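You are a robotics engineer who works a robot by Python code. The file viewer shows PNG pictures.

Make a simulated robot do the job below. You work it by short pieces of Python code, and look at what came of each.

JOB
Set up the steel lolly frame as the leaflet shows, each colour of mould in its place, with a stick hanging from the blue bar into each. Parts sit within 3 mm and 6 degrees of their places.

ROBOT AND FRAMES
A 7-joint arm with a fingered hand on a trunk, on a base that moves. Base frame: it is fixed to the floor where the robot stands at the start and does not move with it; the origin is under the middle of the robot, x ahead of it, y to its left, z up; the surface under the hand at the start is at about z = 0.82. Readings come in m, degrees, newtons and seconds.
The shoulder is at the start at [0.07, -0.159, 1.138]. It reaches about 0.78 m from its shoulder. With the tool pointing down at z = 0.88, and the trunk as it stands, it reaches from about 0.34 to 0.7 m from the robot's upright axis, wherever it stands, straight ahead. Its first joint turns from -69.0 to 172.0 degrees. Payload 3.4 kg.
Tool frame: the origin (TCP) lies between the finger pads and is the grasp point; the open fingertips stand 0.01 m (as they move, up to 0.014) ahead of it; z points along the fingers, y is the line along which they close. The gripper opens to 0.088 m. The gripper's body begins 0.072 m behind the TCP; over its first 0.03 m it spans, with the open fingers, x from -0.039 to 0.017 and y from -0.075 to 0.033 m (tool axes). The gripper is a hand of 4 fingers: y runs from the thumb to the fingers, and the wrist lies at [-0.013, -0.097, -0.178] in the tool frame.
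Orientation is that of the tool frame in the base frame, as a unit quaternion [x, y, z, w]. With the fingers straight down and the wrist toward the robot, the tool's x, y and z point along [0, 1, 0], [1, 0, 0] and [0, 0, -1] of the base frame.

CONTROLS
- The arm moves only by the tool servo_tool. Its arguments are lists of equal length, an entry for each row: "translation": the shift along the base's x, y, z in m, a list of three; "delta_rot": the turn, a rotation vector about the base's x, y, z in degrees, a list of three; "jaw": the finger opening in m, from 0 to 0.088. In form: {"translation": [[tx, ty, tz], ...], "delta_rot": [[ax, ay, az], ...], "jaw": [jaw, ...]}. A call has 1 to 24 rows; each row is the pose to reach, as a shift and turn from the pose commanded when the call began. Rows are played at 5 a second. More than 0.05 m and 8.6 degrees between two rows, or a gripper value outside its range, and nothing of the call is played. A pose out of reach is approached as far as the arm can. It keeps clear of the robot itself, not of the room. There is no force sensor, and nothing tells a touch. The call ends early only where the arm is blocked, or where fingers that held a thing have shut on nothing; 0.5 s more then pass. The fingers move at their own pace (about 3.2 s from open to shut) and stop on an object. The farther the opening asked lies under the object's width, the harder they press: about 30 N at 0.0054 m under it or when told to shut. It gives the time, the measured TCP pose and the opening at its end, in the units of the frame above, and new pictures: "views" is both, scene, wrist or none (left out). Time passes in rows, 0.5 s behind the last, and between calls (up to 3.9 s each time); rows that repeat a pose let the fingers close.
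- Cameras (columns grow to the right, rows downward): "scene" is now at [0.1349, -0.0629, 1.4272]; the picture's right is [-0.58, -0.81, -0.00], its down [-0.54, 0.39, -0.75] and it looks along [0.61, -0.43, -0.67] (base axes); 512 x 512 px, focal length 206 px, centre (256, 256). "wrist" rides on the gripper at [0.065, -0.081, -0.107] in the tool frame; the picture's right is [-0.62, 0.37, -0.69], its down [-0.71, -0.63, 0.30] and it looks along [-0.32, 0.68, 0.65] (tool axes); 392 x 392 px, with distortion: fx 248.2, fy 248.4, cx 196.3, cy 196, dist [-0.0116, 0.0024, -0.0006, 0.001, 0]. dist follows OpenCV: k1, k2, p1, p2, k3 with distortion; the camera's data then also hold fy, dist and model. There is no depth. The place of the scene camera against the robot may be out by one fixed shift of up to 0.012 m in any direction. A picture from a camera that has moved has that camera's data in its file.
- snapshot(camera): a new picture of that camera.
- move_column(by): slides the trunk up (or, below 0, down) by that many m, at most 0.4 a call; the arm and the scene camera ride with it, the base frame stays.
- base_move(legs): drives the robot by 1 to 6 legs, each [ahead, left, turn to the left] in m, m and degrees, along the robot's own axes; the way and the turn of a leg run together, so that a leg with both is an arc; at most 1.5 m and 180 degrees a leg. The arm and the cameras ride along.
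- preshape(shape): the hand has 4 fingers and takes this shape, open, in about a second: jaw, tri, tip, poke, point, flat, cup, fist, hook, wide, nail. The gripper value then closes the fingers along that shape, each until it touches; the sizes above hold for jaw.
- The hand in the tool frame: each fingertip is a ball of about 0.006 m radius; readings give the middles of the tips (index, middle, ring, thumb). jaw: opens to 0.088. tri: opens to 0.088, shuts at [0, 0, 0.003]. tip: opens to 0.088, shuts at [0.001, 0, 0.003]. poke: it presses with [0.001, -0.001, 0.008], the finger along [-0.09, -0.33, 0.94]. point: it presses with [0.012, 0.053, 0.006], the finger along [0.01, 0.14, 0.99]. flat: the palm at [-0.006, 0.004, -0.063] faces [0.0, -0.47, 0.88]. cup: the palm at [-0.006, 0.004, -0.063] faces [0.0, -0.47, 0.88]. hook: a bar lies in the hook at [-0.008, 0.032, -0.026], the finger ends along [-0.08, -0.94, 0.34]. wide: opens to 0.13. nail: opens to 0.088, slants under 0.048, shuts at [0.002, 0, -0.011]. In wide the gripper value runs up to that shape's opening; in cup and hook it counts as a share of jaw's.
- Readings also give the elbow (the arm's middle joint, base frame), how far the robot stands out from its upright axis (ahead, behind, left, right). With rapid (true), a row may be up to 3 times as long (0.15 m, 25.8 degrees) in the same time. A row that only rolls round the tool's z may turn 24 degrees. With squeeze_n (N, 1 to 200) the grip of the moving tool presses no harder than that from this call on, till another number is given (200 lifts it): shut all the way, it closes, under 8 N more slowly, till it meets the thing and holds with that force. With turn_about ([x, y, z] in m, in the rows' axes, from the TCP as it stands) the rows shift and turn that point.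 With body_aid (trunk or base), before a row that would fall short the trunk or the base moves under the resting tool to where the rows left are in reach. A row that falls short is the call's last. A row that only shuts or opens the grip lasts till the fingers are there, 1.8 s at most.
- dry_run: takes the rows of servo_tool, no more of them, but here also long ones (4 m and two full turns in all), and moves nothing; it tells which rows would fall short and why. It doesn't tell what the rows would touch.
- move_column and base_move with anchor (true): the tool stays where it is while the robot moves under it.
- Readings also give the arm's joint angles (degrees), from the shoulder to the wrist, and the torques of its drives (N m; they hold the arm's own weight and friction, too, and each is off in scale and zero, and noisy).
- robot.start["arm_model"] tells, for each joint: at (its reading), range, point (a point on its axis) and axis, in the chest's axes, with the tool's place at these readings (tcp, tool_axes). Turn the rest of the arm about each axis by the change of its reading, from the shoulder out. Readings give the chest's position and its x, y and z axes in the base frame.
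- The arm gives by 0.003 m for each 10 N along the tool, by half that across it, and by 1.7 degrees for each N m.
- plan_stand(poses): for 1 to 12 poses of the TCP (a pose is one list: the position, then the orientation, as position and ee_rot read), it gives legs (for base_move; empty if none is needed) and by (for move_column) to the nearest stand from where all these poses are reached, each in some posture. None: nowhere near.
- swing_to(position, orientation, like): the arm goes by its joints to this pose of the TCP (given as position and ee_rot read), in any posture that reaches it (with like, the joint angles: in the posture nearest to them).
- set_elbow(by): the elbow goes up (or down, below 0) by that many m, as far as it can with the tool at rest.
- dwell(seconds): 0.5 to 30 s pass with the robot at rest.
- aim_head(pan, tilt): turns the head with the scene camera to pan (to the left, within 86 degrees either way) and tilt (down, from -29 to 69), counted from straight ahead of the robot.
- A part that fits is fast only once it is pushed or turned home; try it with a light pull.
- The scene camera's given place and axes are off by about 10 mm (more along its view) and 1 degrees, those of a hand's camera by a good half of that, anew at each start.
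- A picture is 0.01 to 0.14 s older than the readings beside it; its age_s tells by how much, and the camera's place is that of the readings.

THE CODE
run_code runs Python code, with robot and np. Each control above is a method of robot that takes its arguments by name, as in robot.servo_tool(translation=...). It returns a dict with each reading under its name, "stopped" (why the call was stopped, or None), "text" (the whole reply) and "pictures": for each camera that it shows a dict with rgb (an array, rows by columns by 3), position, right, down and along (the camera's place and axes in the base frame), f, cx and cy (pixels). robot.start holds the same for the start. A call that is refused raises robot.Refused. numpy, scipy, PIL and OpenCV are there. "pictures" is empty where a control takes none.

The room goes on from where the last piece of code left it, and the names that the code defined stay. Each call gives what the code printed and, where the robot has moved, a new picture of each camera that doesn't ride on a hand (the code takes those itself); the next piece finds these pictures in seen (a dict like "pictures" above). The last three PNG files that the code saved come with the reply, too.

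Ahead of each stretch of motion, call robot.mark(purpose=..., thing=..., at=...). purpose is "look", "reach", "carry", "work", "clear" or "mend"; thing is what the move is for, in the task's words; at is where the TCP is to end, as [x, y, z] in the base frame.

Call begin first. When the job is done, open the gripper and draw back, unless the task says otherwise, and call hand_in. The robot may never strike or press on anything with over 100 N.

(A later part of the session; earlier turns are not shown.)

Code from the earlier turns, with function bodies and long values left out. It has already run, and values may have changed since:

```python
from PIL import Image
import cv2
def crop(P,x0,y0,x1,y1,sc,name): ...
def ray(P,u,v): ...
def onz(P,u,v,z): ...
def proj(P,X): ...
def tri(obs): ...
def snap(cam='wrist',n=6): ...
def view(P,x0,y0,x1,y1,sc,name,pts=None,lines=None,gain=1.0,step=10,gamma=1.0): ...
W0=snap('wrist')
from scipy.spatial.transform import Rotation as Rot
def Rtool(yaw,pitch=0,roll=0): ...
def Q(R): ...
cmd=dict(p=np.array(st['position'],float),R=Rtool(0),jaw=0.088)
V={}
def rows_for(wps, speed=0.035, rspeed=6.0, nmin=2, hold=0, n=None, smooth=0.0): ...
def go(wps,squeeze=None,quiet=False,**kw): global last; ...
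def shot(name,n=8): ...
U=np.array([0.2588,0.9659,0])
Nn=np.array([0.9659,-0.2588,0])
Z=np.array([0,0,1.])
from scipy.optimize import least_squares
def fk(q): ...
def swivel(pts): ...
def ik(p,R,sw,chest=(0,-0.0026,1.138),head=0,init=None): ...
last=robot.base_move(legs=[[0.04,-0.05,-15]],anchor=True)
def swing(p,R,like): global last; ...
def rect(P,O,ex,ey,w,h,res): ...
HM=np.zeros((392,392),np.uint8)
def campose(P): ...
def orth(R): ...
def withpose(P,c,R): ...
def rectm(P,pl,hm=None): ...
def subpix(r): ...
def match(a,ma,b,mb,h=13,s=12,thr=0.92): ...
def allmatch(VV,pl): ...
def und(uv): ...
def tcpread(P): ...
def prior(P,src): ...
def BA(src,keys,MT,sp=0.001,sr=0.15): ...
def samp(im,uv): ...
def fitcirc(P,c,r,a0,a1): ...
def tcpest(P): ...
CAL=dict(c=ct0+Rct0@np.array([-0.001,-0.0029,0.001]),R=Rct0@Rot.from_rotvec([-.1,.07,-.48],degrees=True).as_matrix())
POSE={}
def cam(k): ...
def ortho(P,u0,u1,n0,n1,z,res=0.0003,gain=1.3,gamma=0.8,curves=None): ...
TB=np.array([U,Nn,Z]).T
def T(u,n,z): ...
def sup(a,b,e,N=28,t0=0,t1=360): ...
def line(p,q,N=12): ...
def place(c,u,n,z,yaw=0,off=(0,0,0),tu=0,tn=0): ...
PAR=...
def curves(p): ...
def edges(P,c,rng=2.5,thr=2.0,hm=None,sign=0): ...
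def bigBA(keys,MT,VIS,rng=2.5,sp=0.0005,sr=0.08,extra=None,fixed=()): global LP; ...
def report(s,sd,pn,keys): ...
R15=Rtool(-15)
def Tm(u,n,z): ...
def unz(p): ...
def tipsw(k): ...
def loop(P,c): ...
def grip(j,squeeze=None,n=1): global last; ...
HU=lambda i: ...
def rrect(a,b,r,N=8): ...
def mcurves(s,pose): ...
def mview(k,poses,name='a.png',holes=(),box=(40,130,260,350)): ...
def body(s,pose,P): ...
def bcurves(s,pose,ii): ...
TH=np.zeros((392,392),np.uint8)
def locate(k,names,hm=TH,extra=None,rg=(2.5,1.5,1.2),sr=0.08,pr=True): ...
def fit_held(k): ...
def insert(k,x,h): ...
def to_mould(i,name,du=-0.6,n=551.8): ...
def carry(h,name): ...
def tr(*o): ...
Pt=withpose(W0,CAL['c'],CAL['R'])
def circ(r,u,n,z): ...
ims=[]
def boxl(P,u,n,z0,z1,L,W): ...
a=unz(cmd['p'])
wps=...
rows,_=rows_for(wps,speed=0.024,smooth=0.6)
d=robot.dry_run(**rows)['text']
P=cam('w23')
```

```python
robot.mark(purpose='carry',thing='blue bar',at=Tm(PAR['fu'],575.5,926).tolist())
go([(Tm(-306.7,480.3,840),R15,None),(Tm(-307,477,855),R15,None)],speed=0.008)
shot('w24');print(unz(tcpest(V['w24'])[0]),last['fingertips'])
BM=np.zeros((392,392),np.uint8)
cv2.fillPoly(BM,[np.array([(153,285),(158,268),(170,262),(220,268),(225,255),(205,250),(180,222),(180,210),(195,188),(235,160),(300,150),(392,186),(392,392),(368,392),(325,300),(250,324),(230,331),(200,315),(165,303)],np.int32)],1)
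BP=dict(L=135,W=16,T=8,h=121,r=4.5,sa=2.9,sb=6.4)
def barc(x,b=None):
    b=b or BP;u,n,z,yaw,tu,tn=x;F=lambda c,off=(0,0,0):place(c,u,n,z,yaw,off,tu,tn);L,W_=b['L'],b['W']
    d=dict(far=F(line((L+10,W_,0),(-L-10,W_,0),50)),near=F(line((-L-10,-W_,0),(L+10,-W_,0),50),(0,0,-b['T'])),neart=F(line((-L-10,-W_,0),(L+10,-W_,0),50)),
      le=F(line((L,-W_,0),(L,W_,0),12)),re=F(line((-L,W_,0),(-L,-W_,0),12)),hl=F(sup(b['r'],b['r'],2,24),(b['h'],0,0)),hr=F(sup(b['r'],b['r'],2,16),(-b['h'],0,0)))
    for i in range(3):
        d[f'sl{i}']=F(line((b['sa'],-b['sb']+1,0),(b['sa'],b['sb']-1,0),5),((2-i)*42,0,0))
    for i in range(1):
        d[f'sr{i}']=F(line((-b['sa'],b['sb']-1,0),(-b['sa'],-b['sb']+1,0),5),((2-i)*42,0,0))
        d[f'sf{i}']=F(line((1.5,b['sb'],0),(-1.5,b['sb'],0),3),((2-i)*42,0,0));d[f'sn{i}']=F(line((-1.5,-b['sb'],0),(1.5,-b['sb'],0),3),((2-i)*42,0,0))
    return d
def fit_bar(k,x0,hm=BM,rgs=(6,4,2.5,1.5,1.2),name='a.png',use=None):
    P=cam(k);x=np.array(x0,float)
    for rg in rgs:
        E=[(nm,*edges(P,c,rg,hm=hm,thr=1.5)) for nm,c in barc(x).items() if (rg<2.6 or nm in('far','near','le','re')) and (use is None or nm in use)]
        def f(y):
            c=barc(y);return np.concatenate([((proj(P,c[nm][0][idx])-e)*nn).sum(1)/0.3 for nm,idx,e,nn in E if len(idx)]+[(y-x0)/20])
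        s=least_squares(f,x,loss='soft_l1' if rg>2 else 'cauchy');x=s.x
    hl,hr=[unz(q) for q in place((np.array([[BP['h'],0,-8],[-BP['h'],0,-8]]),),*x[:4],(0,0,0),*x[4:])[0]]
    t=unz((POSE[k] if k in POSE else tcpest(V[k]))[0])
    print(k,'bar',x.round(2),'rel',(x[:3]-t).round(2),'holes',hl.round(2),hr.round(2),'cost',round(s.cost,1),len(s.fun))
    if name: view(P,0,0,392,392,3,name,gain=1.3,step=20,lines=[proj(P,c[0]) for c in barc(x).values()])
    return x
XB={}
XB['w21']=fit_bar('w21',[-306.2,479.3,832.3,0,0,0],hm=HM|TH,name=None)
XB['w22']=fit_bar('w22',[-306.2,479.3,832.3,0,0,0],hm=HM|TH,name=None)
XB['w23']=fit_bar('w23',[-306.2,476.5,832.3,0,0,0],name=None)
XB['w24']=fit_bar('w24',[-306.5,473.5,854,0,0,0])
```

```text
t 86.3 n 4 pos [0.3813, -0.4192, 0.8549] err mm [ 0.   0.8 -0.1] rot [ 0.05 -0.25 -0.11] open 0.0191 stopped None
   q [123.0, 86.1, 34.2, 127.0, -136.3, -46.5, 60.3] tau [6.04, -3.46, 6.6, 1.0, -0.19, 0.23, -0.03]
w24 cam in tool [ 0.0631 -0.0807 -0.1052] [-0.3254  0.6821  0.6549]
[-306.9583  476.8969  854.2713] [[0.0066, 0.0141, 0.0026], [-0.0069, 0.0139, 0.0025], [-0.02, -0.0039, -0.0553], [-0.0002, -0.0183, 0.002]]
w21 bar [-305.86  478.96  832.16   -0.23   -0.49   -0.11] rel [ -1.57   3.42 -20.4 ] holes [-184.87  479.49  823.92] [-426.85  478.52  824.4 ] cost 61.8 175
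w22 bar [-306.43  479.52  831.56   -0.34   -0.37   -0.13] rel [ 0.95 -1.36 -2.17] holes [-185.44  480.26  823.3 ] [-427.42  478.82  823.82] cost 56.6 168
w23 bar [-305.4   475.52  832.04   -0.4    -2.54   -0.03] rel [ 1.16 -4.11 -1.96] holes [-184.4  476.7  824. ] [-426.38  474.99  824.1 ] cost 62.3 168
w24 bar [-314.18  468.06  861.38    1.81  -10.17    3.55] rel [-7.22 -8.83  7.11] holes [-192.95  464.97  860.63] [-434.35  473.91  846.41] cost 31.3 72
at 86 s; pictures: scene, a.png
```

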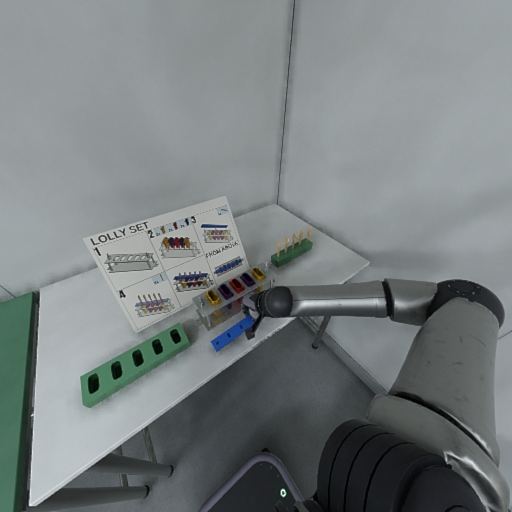

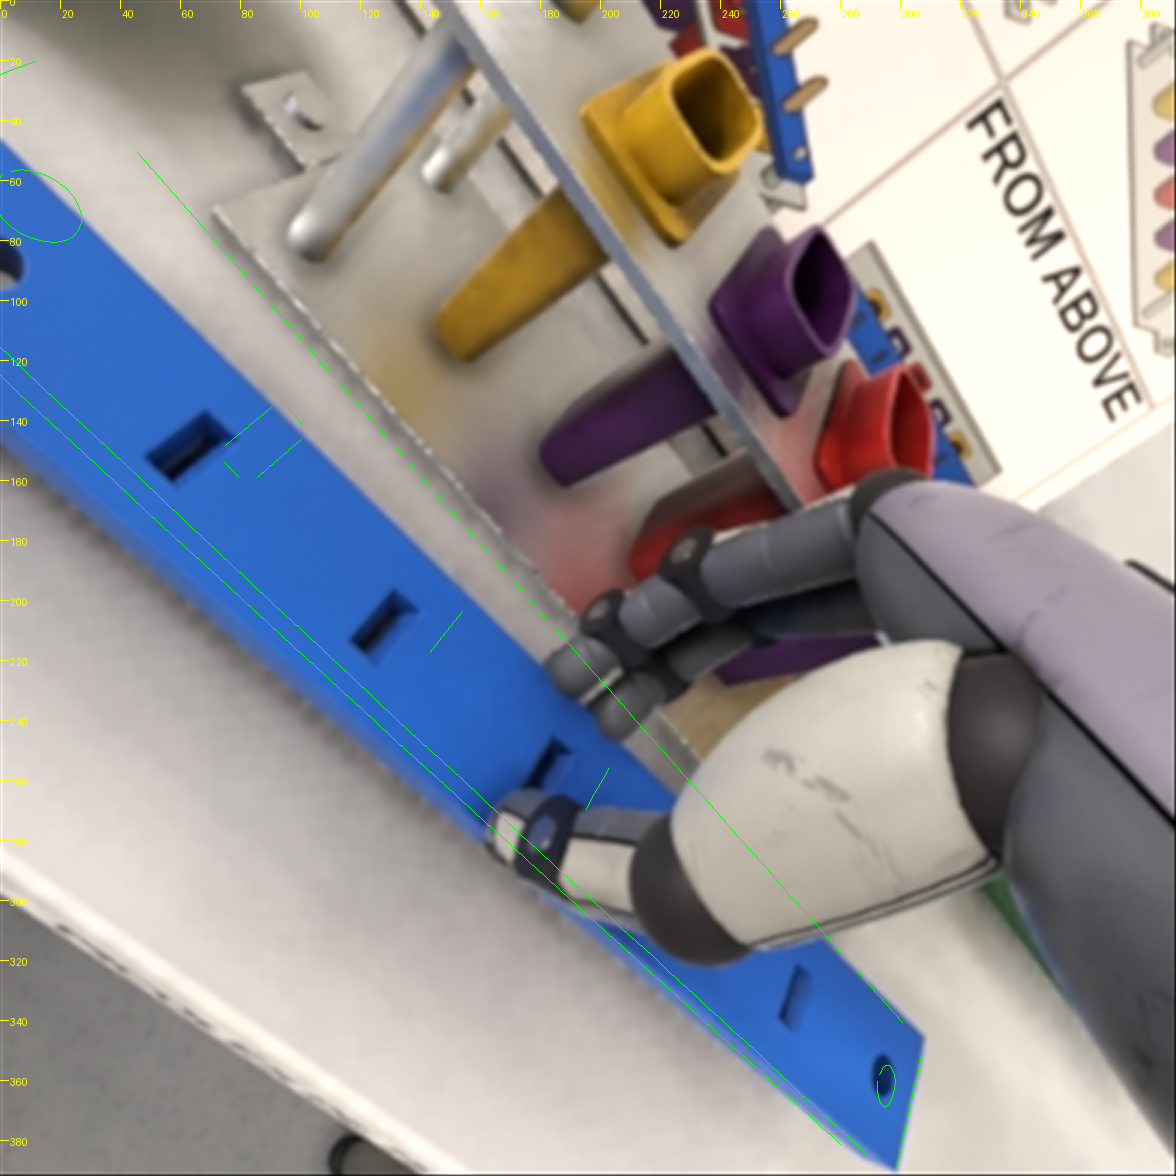

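```python
P=cam('w24')
obj=np.array([(84,0,0),(42,0,0),(0,0,0),(-84,0,0),(-121,0,0),(-135,16,0),(84+2.9,6.4,0),(84+2.9,-6.4,0)],float);px=np.array([(64,148.5),(128,209),(182.5,256),(265,332.5),(294.3,358.5),(308.3,346.5),(68.3,136.7),(48.3,152.3)])
s=least_squares(lambda x:(proj(P,place((obj,),*x[:4],(0,0,0),*x[4:])[0])-px).ravel(),[-306,473,848,0,-20,0]);print(s.x,s.fun.round(1))
XB['w24']=fit_bar('w24',s.x,rgs=(2.5,1.5,1.2))
view(P,130,190,240,320,8,'b.png',gain=1.3,pts=proj(P,tipsw('w24')))
print([unz(t).round(1) for t in tipsw('w24')]);print([unz(t).round(1) for t in tipsw('w23')]);print([unz(t).round(1) for t in tipsw('w22')])
print(last['text'])
```

```text
[-306.3478  469.9617  850.6367    0.9859   -8.5969   -3.1119] [-0.3  0.3  0.3 -1.  -0.5  1.   0.1 -0.  -0.1  0.3  0.2 -0.5  0.5  0.2 -0.2 -0.2]
w24 bar [-305.98  469.2   851.74    1.36   -7.54   -2.59] rel [ 0.98 -7.7  -2.53] holes [-185.47  467.72  838.18] [-427.14  472.73  849.47] cost 18.5 157
[array([-300.4,  491. ,  851.7]), array([-313.9,  490.8,  851.8]), array([-327. ,  472.8,  909.5]), array([-307.1,  458.6,  852.2])]
[array([-298.1,  496.9,  831.2]), array([-314.5,  496.1,  831.1]), array([-327.8,  473.6,  885.1]), array([-306.2,  457. ,  831.4])]
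[array([-300.9,  513.3,  829.8]), array([-314.6,  513. ,  829.6]), array([-328.3,  474.7,  880.5]), array([-306.9,  449.3,  830.5])]
time_s: 86.3
position: [0.3813, -0.4192, 0.8549]
ee_rot: [0.794, 0.608, 0.002, 0.001]
opening: 0.0191
shape: tri
fingertips: [[0.0066, 0.0141, 0.0026], [-0.0069, 0.0139, 0.0025], [-0.02, -0.0039, -0.0553], [-0.0002, -0.0183, 0.002]]
joint angles: [123.0, 86.1, 34.2, 127.0, -136.3, -46.5, 60.3]
joint torques: [6.04, -3.46, 6.6, 1.0, -0.19, 0.23, -0.03]
elbow: [0.0273, -0.5038, 1.1352]
joints allow a turn about the tool's z of: [120.0, -210.0]
trunk travel left (down, up): [-0.76, 0.08]
robot x, y, heading: [0.0316, -0.0555, -15.0]
stands out: [0.479, 0.235, 0.255, 0.505]
chest position: [0.0325, -0.055, 1.1367]
chest axes: [[0.9656, -0.2599, -0.0001], [0.2599, 0.9656, 0.0018], [-0.0004, -0.0017, 1.0]]
head pan, tilt: [-35.5, 41.6]
at 86 s; pictures: a.png, b.png
```

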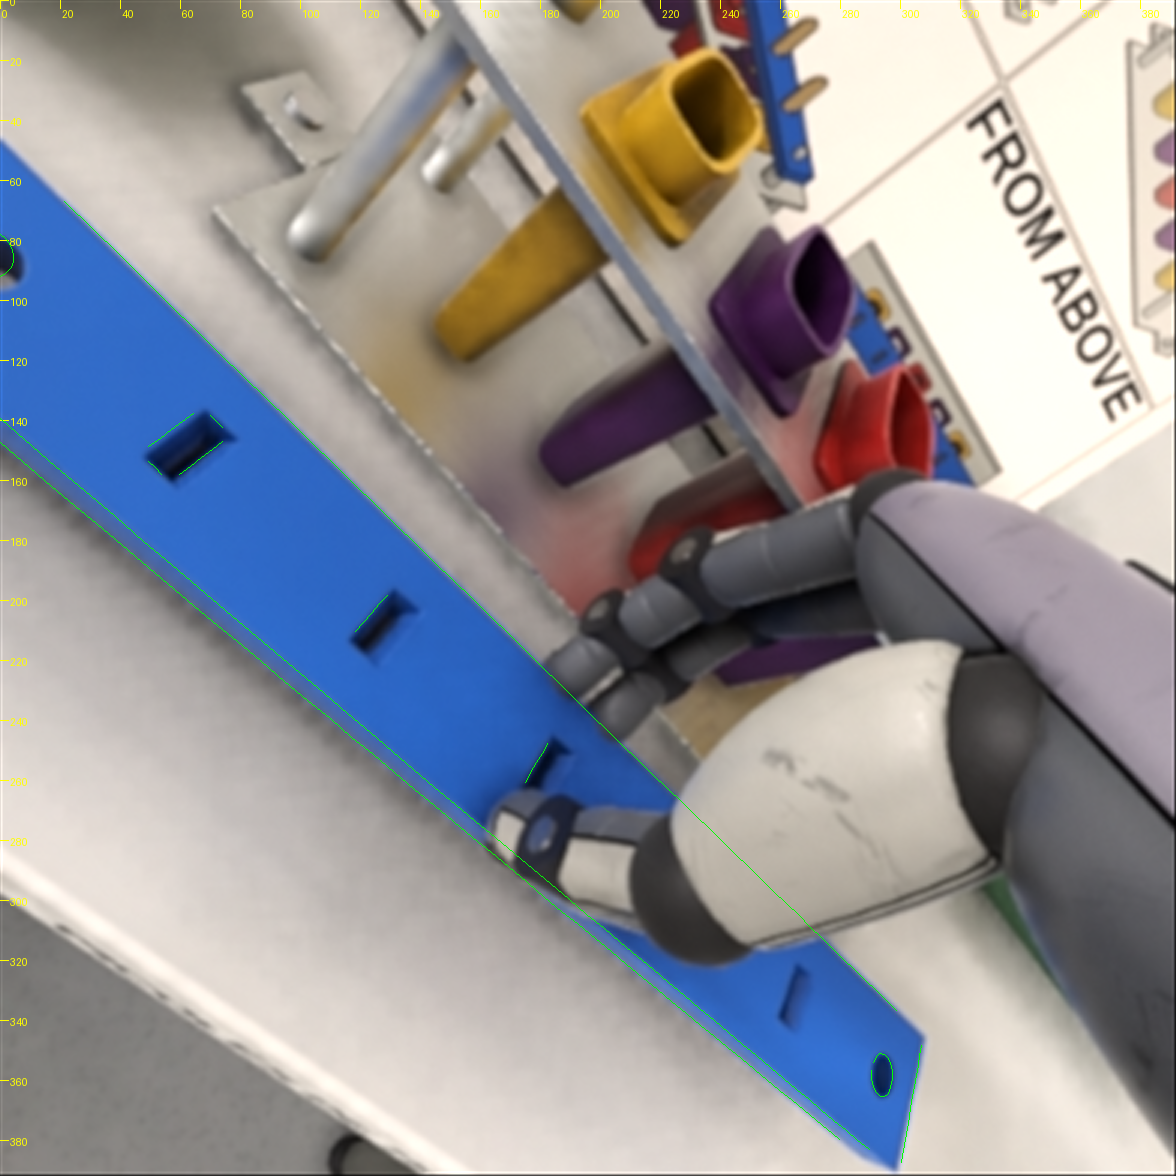

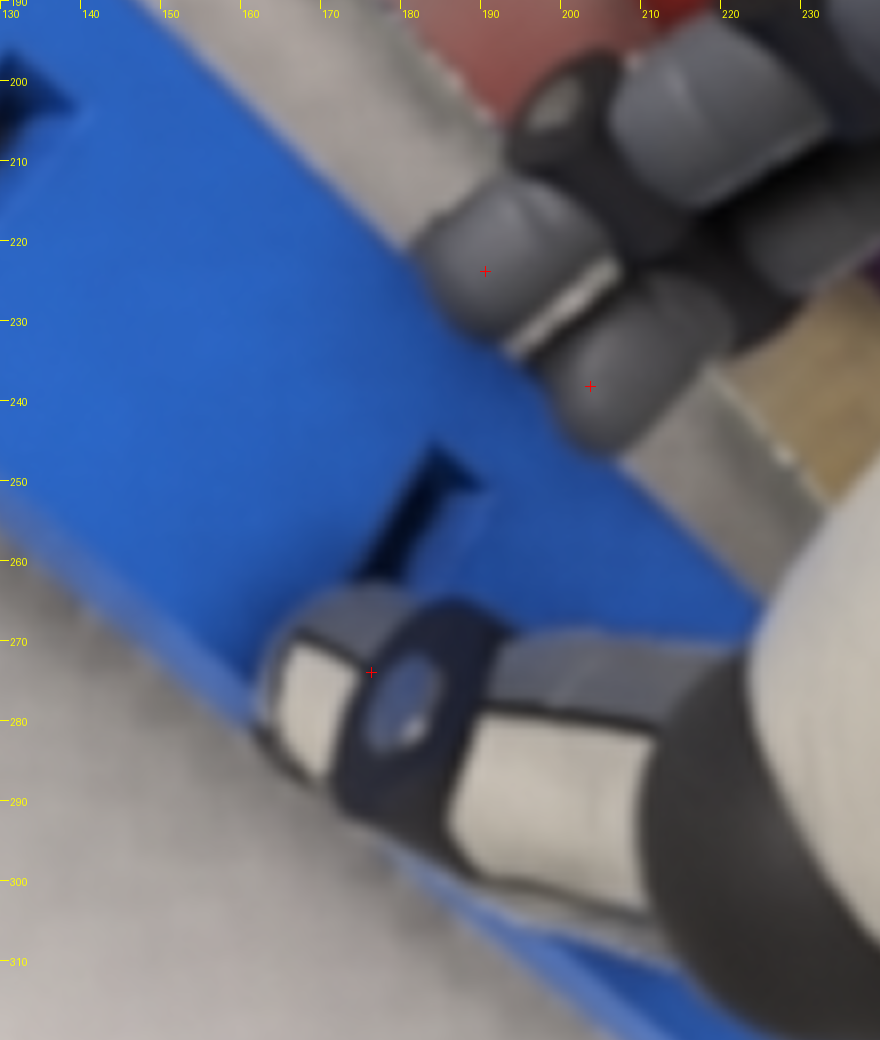

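```python
robot.mark(purpose='mend',thing='blue bar',at=Tm(-307,477,839).tolist())
r=robot.servo_tool(translation=[[0,0,-0.005],[0,0,-0.010],[0,0,-0.013],[0,0,-0.0145],[0,0,-0.016],[0,0,-0.016]],delta_rot=[[0,0,0]]*6,jaw=[0,0,0,0,0.034,0.05]);last=r
cmd['p']=cmd['p']-Z*0.016;cmd['jaw']=0.05;print(r['text'])
shot('w25');print(unz(tcpest(V['w25'])[0]))
P=cam('w25');view(P,0,0,392,392,3,'a.png',gain=1.3,step=20,lines=boxl(P,-306.2,472,824,832,135,16))
Image.fromarray(ortho(P,-0.45,-0.16,0.44,0.52,.832,res=0.0002)).save('b.png')
```

```text
time_s: 88.4
position: [0.381, -0.4208, 0.8401]
ee_rot: [0.794, 0.608, 0.002, 0.001]
opening: 0.0486
shape: tri
fingertips: [[0.0069, 0.0304, 0.0031], [-0.0073, 0.0297, 0.0037], [-0.0215, -0.0057, -0.0473], [-0.0002, -0.0319, 0.0018]]
joint angles: [120.6, 84.0, 32.9, 125.6, -140.0, -43.9, 64.4]
joint torques: [5.84, -3.05, 6.01, 0.71, -0.24, 0.23, 0.02]
elbow: [0.0369, -0.5062, 1.1393]
joints allow a turn about the tool's z of: [120.0, -20.0]
trunk travel left (down, up): [-0.76, 0.08]
robot x, y, heading: [0.0316, -0.0555, -15.0]
stands out: [0.489, 0.235, 0.255, 0.505]
chest position: [0.0325, -0.055, 1.1367]
chest axes: [[0.9656, -0.2599, -0.0001], [0.2599, 0.9656, 0.0017], [-0.0003, -0.0017, 1.0]]
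head pan, tilt: [-35.5, 41.6]
w25 cam in tool [ 0.0656 -0.0803 -0.107 ] [-0.3243  0.6824  0.6551]
[-307.3119  477.2258  840.3682]
at 88 s; pictures: scene, a.png, b.png
```

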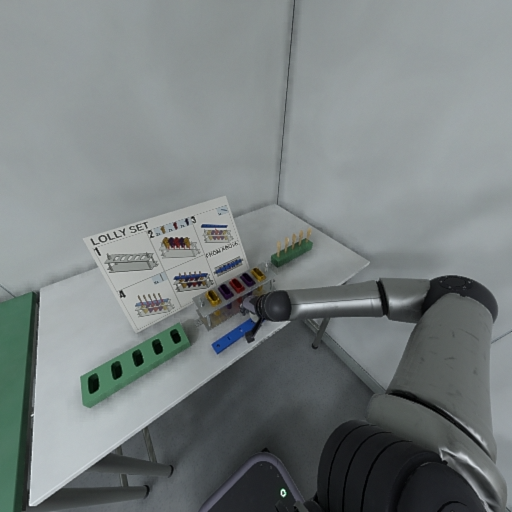

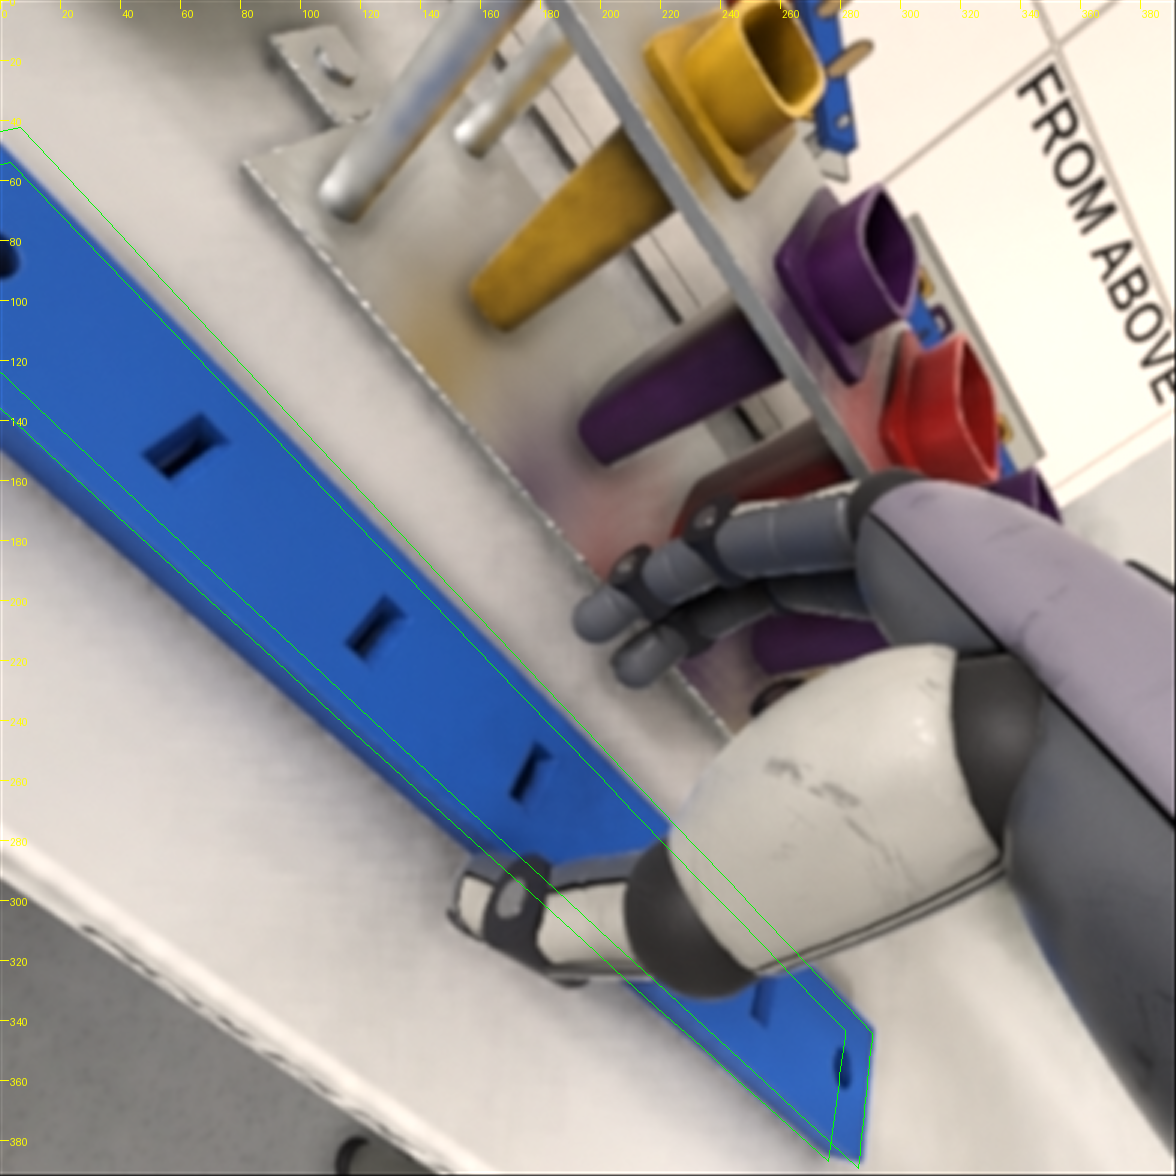

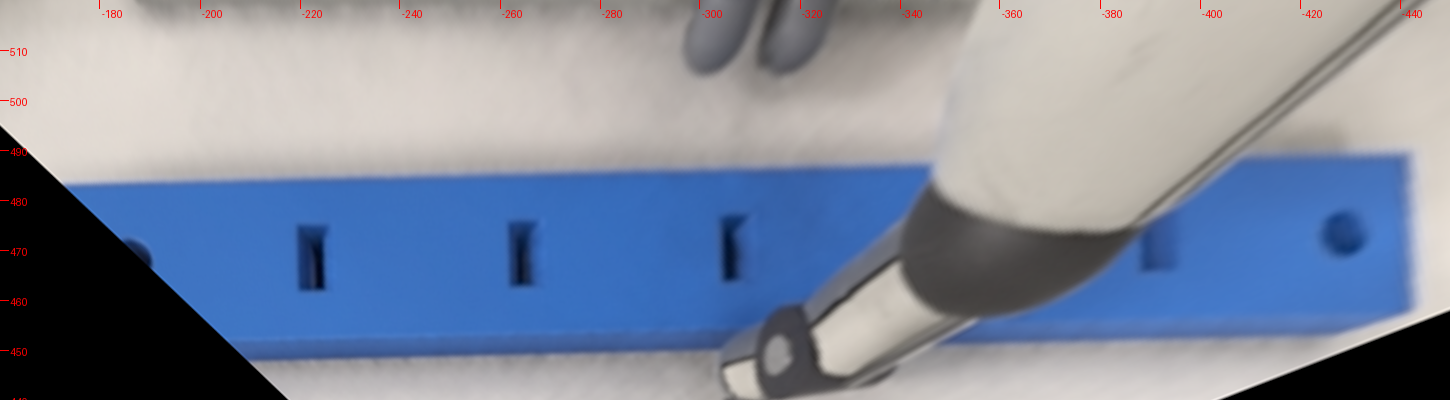

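```python
x=fit_bar('w25',[-307.2,470.6,832,1.4,0,0],hm=HM|TH,name=None,rgs=(2.5,1.5,1.2))
Rb=Rtool(-15+1.4)
robot.mark(purpose='mend',thing='blue bar',at=Tm(-307.3,472,830.5).tolist())
go([(Tm(-307.3,472,838),Rb,0.05),(Tm(-307.3,472,830.2),Rb,0.044)],speed=0.005)
shot('w26');print(unz(tcpest(V['w26'])[0]),last['fingertips'],[unz(t).round(1) for t in tipsw('w26')])
XB['w26']=fit_bar('w26',x,hm=BM|TH,rgs=(2.5,1.5,1.2),name=None)
P=cam('w26');view(P,130,190,240,320,8,'b.png',gain=1.3,pts=proj(P,tipsw('w26')))
```

```text
w25 bar [-306.09  468.86  834.17    1.69    1.53    0.57] rel [ 1.22 -8.37 -6.2 ] holes [-185.06  465.07  827.44] [-426.93  472.17  824.92] cost 25.2 149
t 89.6 n 4 pos [0.377, -0.4177, 0.8304] err mm [0.6 1.3 0.2] rot [ 0.09  0.07 -0.05] open 0.0435 stopped None
   q [119.7, 84.5, 32.1, 125.7, -141.7, -42.3, 64.0] tau [4.95, -4.0, 5.59, 0.69, -0.32, 0.31, 0.09]
w26 cam in tool [ 0.0649 -0.0819 -0.1061] [-0.3251  0.6846  0.6524]
[-305.7483  471.8228  830.2828] [[0.008, 0.0281, 0.0027], [-0.0084, 0.0279, 0.003], [-0.0215, -0.0057, -0.0473], [-0.0003, -0.0275, 0.0026]] [array([-297.1,  499.7,  827.6]), array([-313.5,  499.9,  827.3]), array([-327.4,  466.7,  877.6]), array([-306.7,  444.3,  827.7])]
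w26 bar [-305.28  468.43  832.48    1.69    1.52    0.43] rel [ 0.47 -3.39  2.19] holes [-184.27  464.63  825.43] [-426.14  471.76  823.53] cost 37.0 145
at 90 s; pictures: scene, b.png
```

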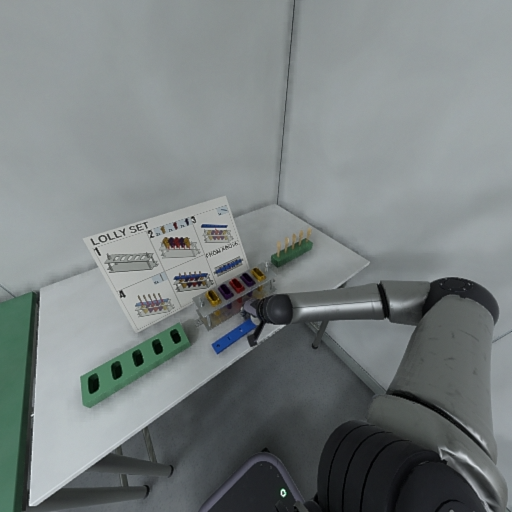

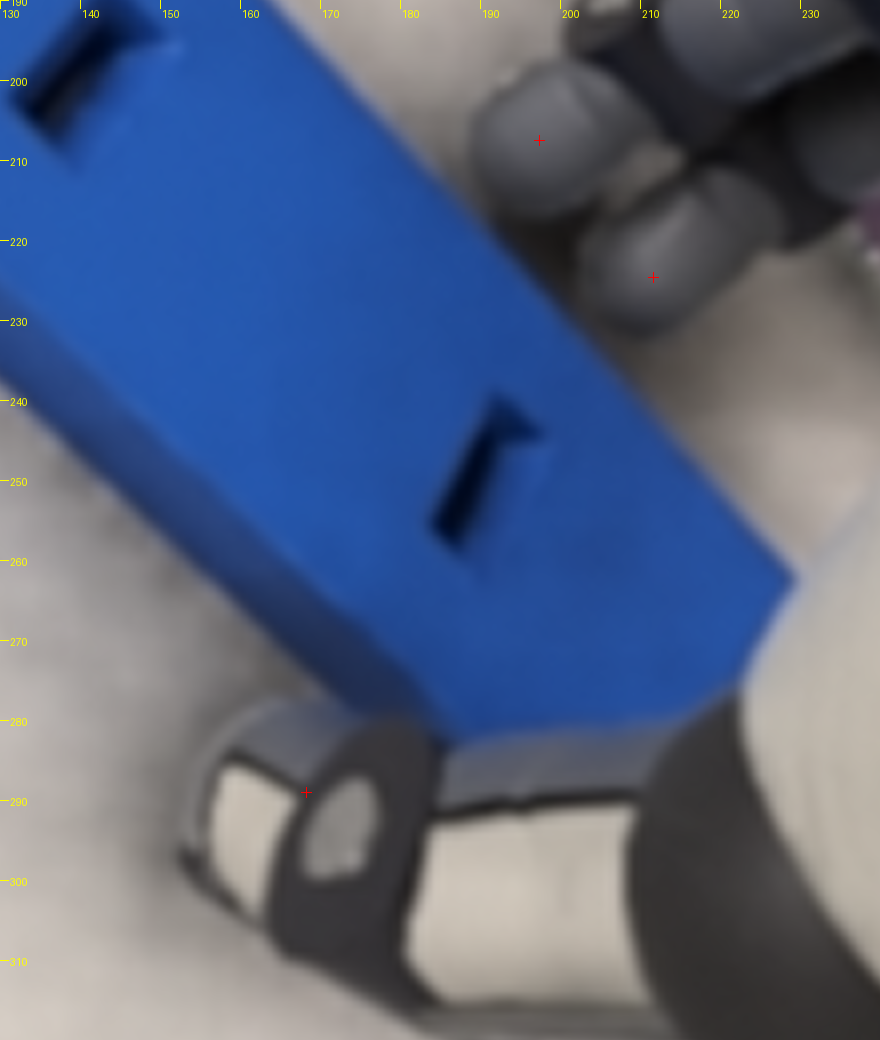

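```python
grip(0.0,8)
shot('w27');XB['w27']=fit_bar('w27',XB['w26'],name=None);print([unz(t).round(1) for t in tipsw('w27')])
if 0.025<last['opening']<0.034:
    robot.mark(purpose='carry',thing='blue bar',at=Tm(PAR['fu'],575.5,923).tolist())
    go([(Tm(-307.3,472,838),Rb,None),(Tm(-308,471,855),Rb,None)],speed=0.008)
    shot('w28');print(last['fingertips']);XB['w28']=fit_bar('w28',XB['w27']+[-.7,-1,24.5,0,0,0])
```

```text
t 91.5 unz [-307.7  471.4  830.8] open 0.0264 stopped None [[0.008, 0.0194, 0.0044], [-0.0072, 0.0201, 0.0028], [-0.021, -0.0065, -0.0505], [-0.0003, -0.0202, 0.003]] [5.26, -3.17, 5.43, 1.02, -0.15, 0.17, 0.04]
w27 cam in tool [ 0.0657 -0.0818 -0.1065] [-0.324   0.6835  0.6541]
w27 bar [-305.87  467.48  833.26    1.76    1.54    0.37] rel [ 1.22 -3.49  2.44] holes [-184.87  463.52  826.1 ] [-426.73  470.94  824.43] cost 36.8 139
[array([-298.6,  490.2,  826.4]), array([-313.8,  491.2,  828. ]), array([-328.3,  464.9,  881.3]), array([-307.9,  450.8,  827.8])]
t 92.9 n 5 pos [0.3756, -0.4197, 0.8548] err mm [ 0.4 -0.3 -0.2] rot [ 0.    0.   -0.05] open 0.026 stopped None
   q [123.6, 88.6, 34.0, 127.8, -135.5, -46.5, 56.6] tau [5.72, -3.51, 6.51, 1.35, -0.18, 0.26, 0.0]
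w28 cam in tool [ 0.0635 -0.0821 -0.1061] [-0.3227  0.6845  0.6537]
[[0.008, 0.0194, 0.0044], [-0.0072, 0.0201, 0.0028], [-0.021, -0.0046, -0.055], [-0.0003, -0.0202, 0.003]]
w28 bar [-308.    467.71  856.51    2.34    1.82    0.98] rel [ 0.62 -3.21  1.89] holes [-186.98  462.52  850.66] [-428.72  472.33  846.38] cost 44.8 148
at 93 s; pictures: scene, a.png
```

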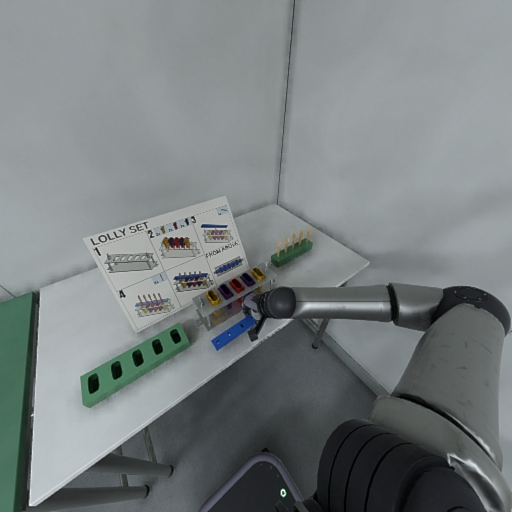

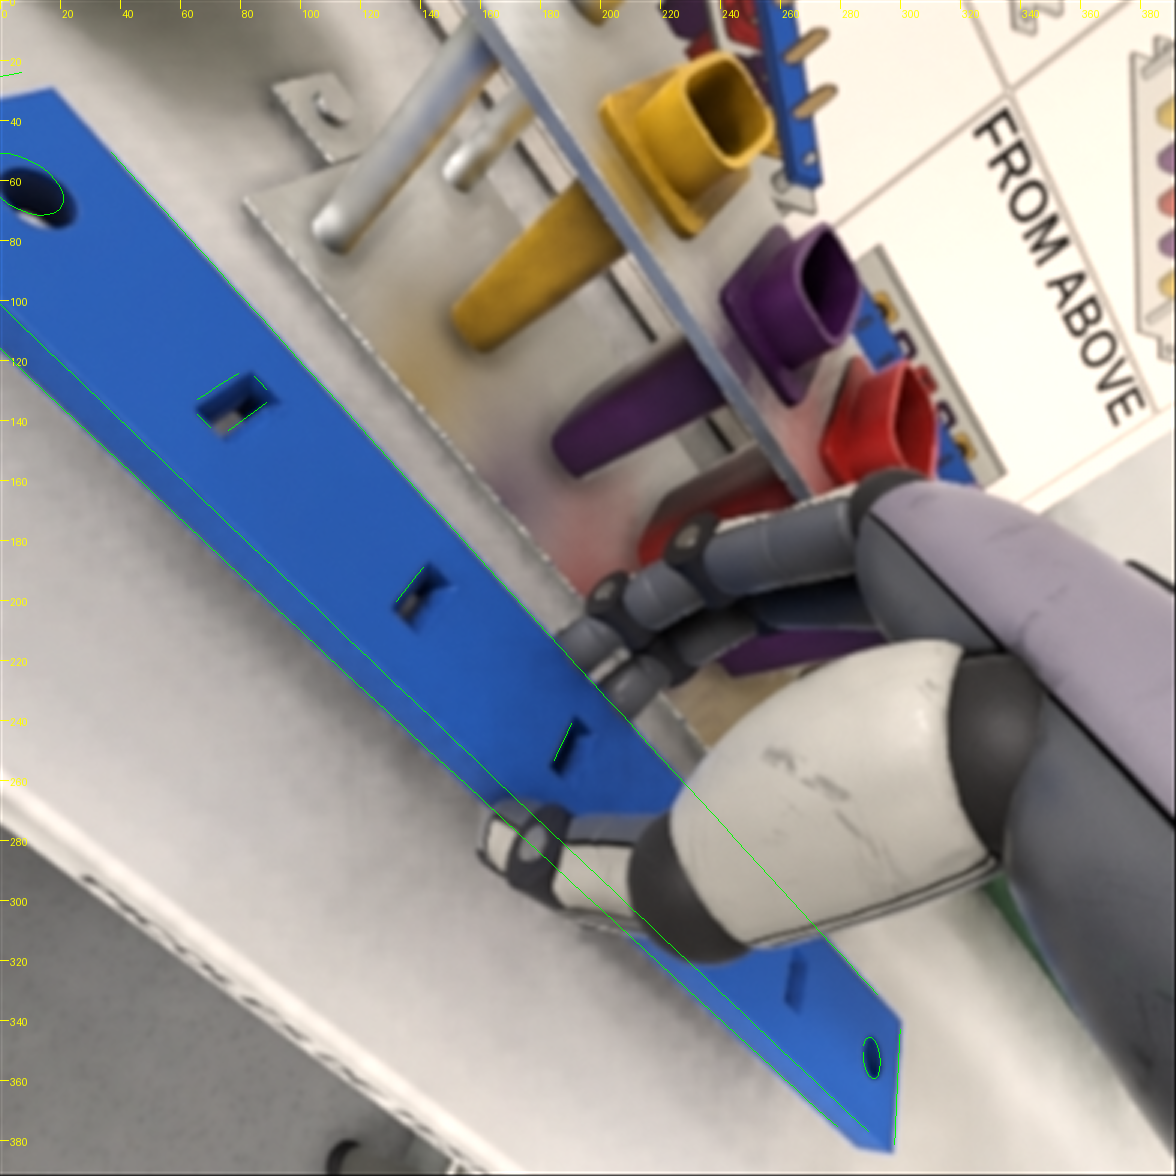

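```python
BP=dict(L=135,W=16.2,T=8,h=121,r=4.5,sa=2.9,sb=6.4)
bk=['w21','w22','w25','w26','w27','w28'];HMk=dict(w21=HM|TH,w22=HM|TH,w25=HM|TH,w26=BM|TH,w27=BM,w28=BM)
X0=dict(w21=[-306.2,479.3,832.2,-.1,0,0],w22=[-306.6,479.8,831.6,-.3,0,0],w25=[-307.2,470.6,832,1.4,0,0],w26=[-306.4,470.2,830.6,1.4,0,0],w27=[-307,469.2,831.3,1.45,0,0],w28=[-309.1,469.6,854.4,2.0,0,.5])
bn=list(BP)
for rg in (4,3,2,1.5,1.2):
    E=[(k,nm,*edges(cam(k),c,rg if nm in('hl','le','far','near','re') else min(rg,1.8),hm=HMk[k],thr=1.5,sign=1 if nm[0] in'hs' else 0)) for k in bk for nm,c in barc(X0[k]).items()]
    Pk={k:cam(k) for k in bk}
    def f(x):
        b=dict(zip(bn,x[:7]));cs={k:barc(x[7+6*i:13+6*i],b) for i,k in enumerate(bk)};y=x[7:].reshape(-1,6)
        return np.concatenate([((proj(Pk[k],cs[k][nm][0][idx])-e)*nn).sum(1)/0.3 for k,nm,idx,e,nn in E if len(idx)]+[(y[:4,4:]/0.1).ravel()])
    s=least_squares(f,np.r_[[BP[k] for k in bn],np.concatenate([X0[k] for k in bk])],loss='soft_l1')
    BP=dict(zip(bn,s.x[:7]));X0={k:s.x[7+6*i:13+6*i] for i,k in enumerate(bk)};print(round(s.cost,1),len(s.fun),s.x[:7])
for k in bk: print(k,X0[k].round(2),(X0[k][:3]-unz(tcpest(V[k])[0])).round(2))
P=cam('w28');view(P,0,0,392,392,3,'a.png',gain=1.3,step=20,lines=[proj(P,c[0]) for c in barc(X0['w28']).values()])
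Image.fromarray(ortho(P,-0.285,-0.17,0.445,0.49,X0['w28'][2]/1000,res=0.0001,gain=1.8)).save('b.png')
```

```text
261.4 973 [133.9239  15.9578   8.9096 120.3233   4.4276   2.9889   6.3669]
272.5 995 [133.717   15.9559   8.8966 120.1013   4.446    2.6783   6.4042]
262.1 1004 [133.6758  15.9577   8.8866 120.0521   4.4517   2.6251   6.4063]
250.6 1005 [133.6738  15.9525   8.9014 120.0541   4.4514   2.6248   6.4038]
231.6 1001 [133.6751  15.9525   8.9006 120.0512   4.4554   2.6261   6.4021]
w21 [-305.44  478.45  833.26   -0.13    0.02   -0.08] [ -1.15   2.9  -19.3 ]
w22 [-306.06  478.97  832.49   -0.23    0.02   -0.08] [ 1.32 -1.9  -1.24]
w25 [-306.27  469.57  833.14    1.3     0.03   -0.09] [ 1.04 -7.65 -7.22]
w26 [-305.41  469.23  831.63    1.35    0.11   -0.13] [ 0.34 -2.6   1.35]
w27 [-306.55  468.39  832.22    1.44    0.14   -0.12] [ 0.54 -2.58  1.4 ]
w28 [-308.1   468.38  855.75    1.91    1.11    0.44] [ 0.52 -2.53  1.13]
at 93 s; pictures: a.png, b.png
```

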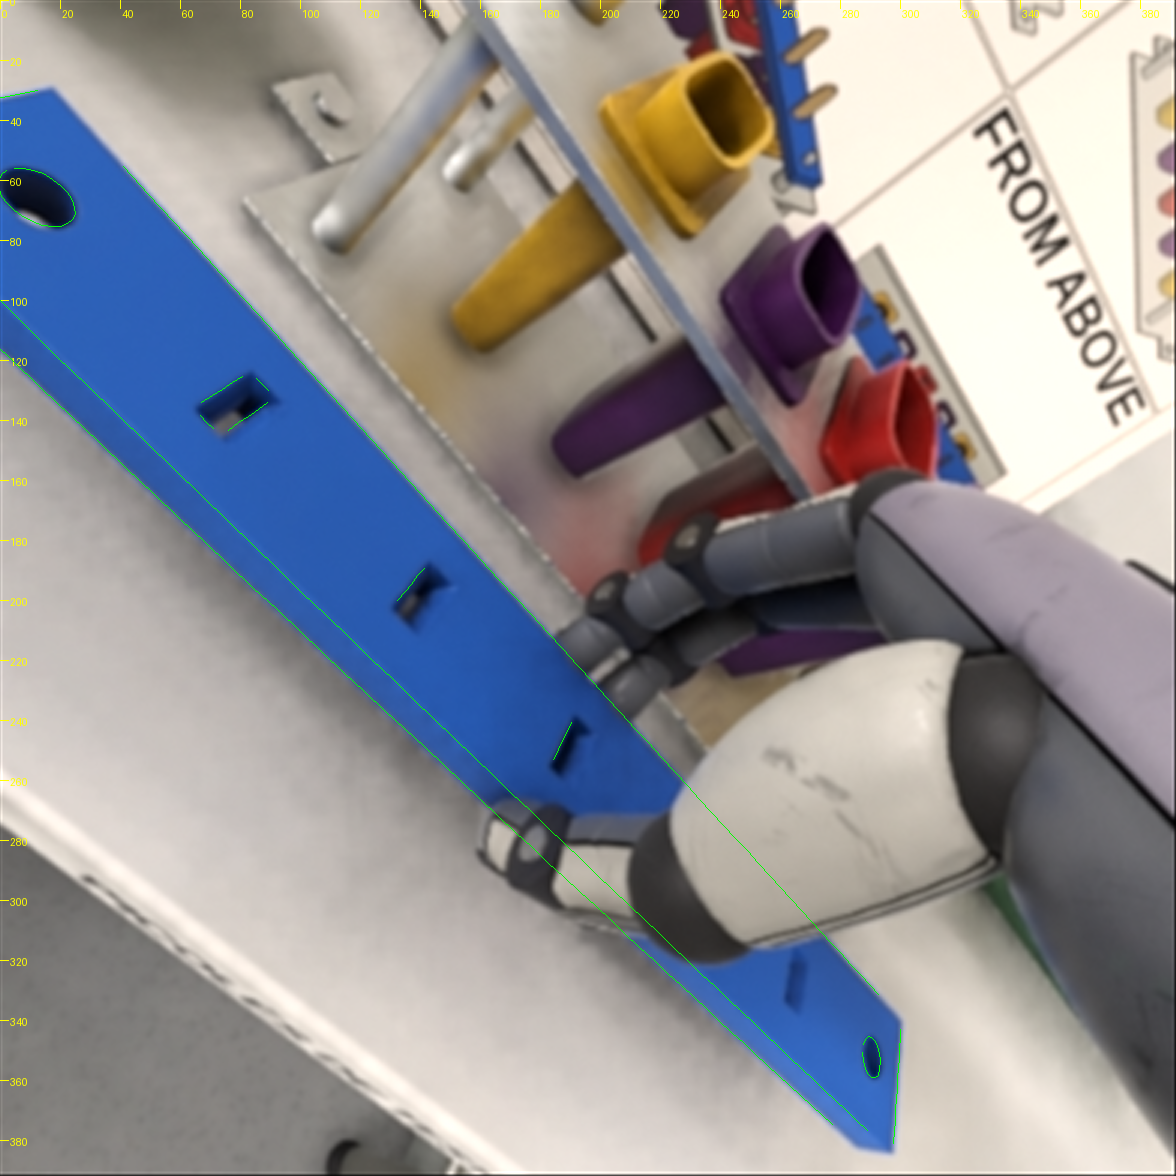

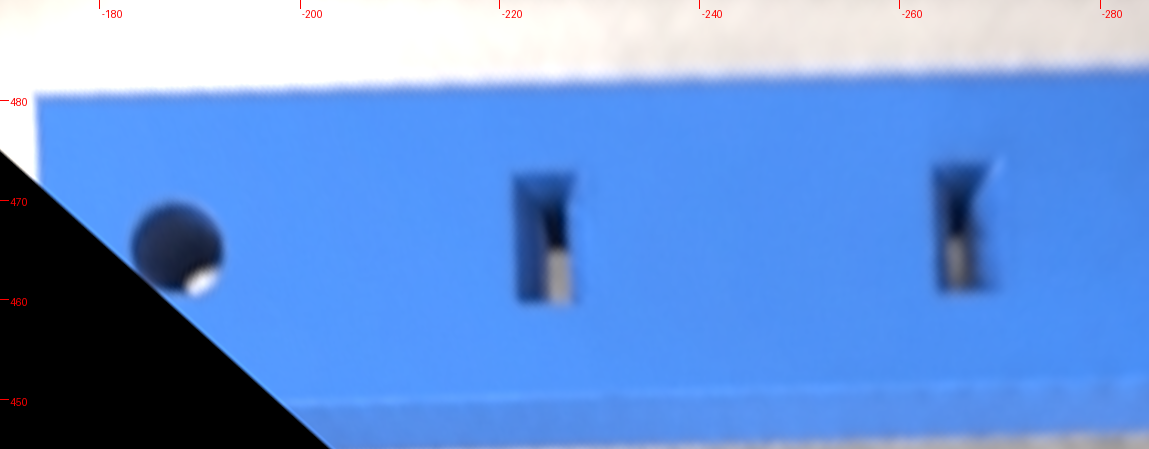

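```python
BP=dict(L=134.8,W=16.08,T=8.97,h=121,r=4.49,sa=3.3,sb=6.45)
for k in bk:
    c=unz(cam(k)['position']);X0[k][:3]=c+(X0[k][:3]-c)*121/120.05
for rg in (1.5,1.2):
    E=[(k,nm,*edges(cam(k),c,rg,hm=HMk[k],thr=1.5,sign=1 if nm[0] in'hs' else 0)) for k in bk for nm,c in barc(X0[k]).items() if nm!='sr0']
    s=least_squares(lambda x:np.r_[f(x),(x[3]-121)*300],np.r_[[BP[k] for k in bn],np.concatenate([X0[k] for k in bk])],loss='soft_l1')
    BP=dict(zip(bn,s.x[:7]));X0={k:s.x[7+6*i:13+6*i] for i,k in enumerate(bk)};print(round(s.cost,1),len(s.fun),s.x[:7])
for k in bk: print(k,X0[k].round(2),(X0[k][:3]-unz(tcpest(V[k])[0])).round(2))
def fit_bar(k,x0,hm=BM,rgs=(3,2,1.5,1.2),name='a.png',skip=('sr0',),prior=None):
    P=cam(k);x=np.array(x0,float)
    for rg in rgs:
        E=[(nm,*edges(P,c,rg if nm in('hl','le','far','near','re') else min(rg,1.8),hm=hm,thr=1.5,sign=1 if nm[0] in'hs' else 0)) for nm,c in barc(x).items() if nm not in skip]
        def f(y):
            c=barc(y);return np.concatenate([((proj(P,c[nm][0][idx])-e)*nn).sum(1)/0.3 for nm,idx,e,nn in E if len(idx)]+[(y-x0)/(20 if prior is None else prior)])
        s=least_squares(f,x,loss='soft_l1');x=s.x
    hl,hr=[unz(q) for q in place((np.array([[BP['h'],0,-9],[-BP['h'],0,-9]]),),*x[:4],(0,0,0),*x[4:])[0]]
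    t=unz((POSE[k] if k in POSE else tcpest(V[k]))[0])
    print(k,'bar',x.round(2),'rel',(x[:3]-t).round(2),'holes',hl.round(2),hr.round(2),'cost',round(s.cost,1),len(s.fun))
    if name: view(P,0,0,392,392,3,name,gain=1.3,step=20,lines=[proj(P,c[0]) for c in barc(x).values()])
    return x
def rotof(x): return Rot.from_rotvec(U*x[4]+Nn*x[5]+Z*x[3],degrees=True).as_matrix()
def aim(k,x,target):
    # tool pose that brings the held thing (pose x) to target (u,n,z,yaw,tu,tn)
    p,R=POSE[k] if k in POSE else tcpest(V[k]);dR=rotof(target)@rotof(x).T
    return Tm(*target[:3])+dR@(p-Tm(*x[:3])),dR@R
def moved(k0,x,k1):
    p0,R0=POSE[k0] if k0 in POSE else tcpest(V[k0]);p1,R1=POSE[k1] if k1 in POSE else tcpest(V[k1]);dR=R1@R0.T
    rv=TB.T@Rot.from_matrix(dR@rotof(x)).as_rotvec(degrees=True)
    return np.r_[unz(p1+dR@(Tm(*x[:3])-p0)),rv[2],rv[0],rv[1]]
p,R=aim('w28',X0['w28'],[PAR['fu'],PAR['fn'],950.5,0,0,0]);print(unz(p))
wps=[(Tm(-310,468,885),Rb,None),(Tm(-314,475,955),R,None),(Tm(-318,540,965),R,None),(p+Z*0.008,R,None),(p,R,None)]
rows,_=rows_for(wps,speed=0.018,smooth=1);d=robot.dry_run(**rows)['text'];assert d.startswith('every'),d
go(wps,speed=0.018,smooth=1)
shot('w29',12);print(last['fingertips']);x=fit_bar('w29',moved('w28',X0['w28'],'w29'))
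```

```text
234.3 977 [134.5935  16.002    8.9334 120.9996   4.4527   3.5427   6.4081]
223.7 971 [134.5873  15.9979   8.9341 120.9996   4.4536   3.5457   6.3962]
w21 [-306.39  478.82  832.67    0.03    0.03    0.18] [ -2.1    3.27 -19.9 ]
w22 [-307.    479.31  831.99   -0.09    0.01    0.15] [ 0.38 -1.57 -1.74]
w25 [-307.21  469.92  832.6     1.44    0.03    0.14] [ 0.11 -7.31 -7.77]
w26 [-306.36  469.59  831.15    1.5     0.15    0.09] [-0.61 -2.23  0.87]
w27 [-307.49  468.75  831.74    1.58    0.15    0.1 ] [-0.4  -2.22  0.92]
w28 [-309.06  468.73  855.28    2.07    1.12    0.67] [-0.44 -2.19  0.66]
[-317.9206  574.8409  949.8838]
t 96.5 n 16 pos [0.4722, -0.4558, 0.9494] err mm [-0.8  0.1 -0.5] rot [ 0.3   0.05 -0.07] open 0.026 stopped None
   q [127.3, 69.9, 44.2, 109.0, -110.1, -47.5, 47.7] tau [8.17, -4.63, 6.91, -0.89, -0.31, 0.51, 0.09]
w29 cam in tool [ 0.0659 -0.081  -0.1069] [-0.3264  0.6828  0.6537]
[[0.008, 0.0194, 0.0044], [-0.0072, 0.0201, 0.0028], [-0.021, -0.0046, -0.055], [-0.0003, -0.0202, 0.003]]
w29 bar [-317.78  571.68  950.37   -0.13    0.32    0.23] rel [-0.37 -2.35  0.74] holes [-196.74  571.88  941.86] [-438.72  571.31  940.88] cost 89.8 158
at 97 s; pictures: scene, a.png
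```

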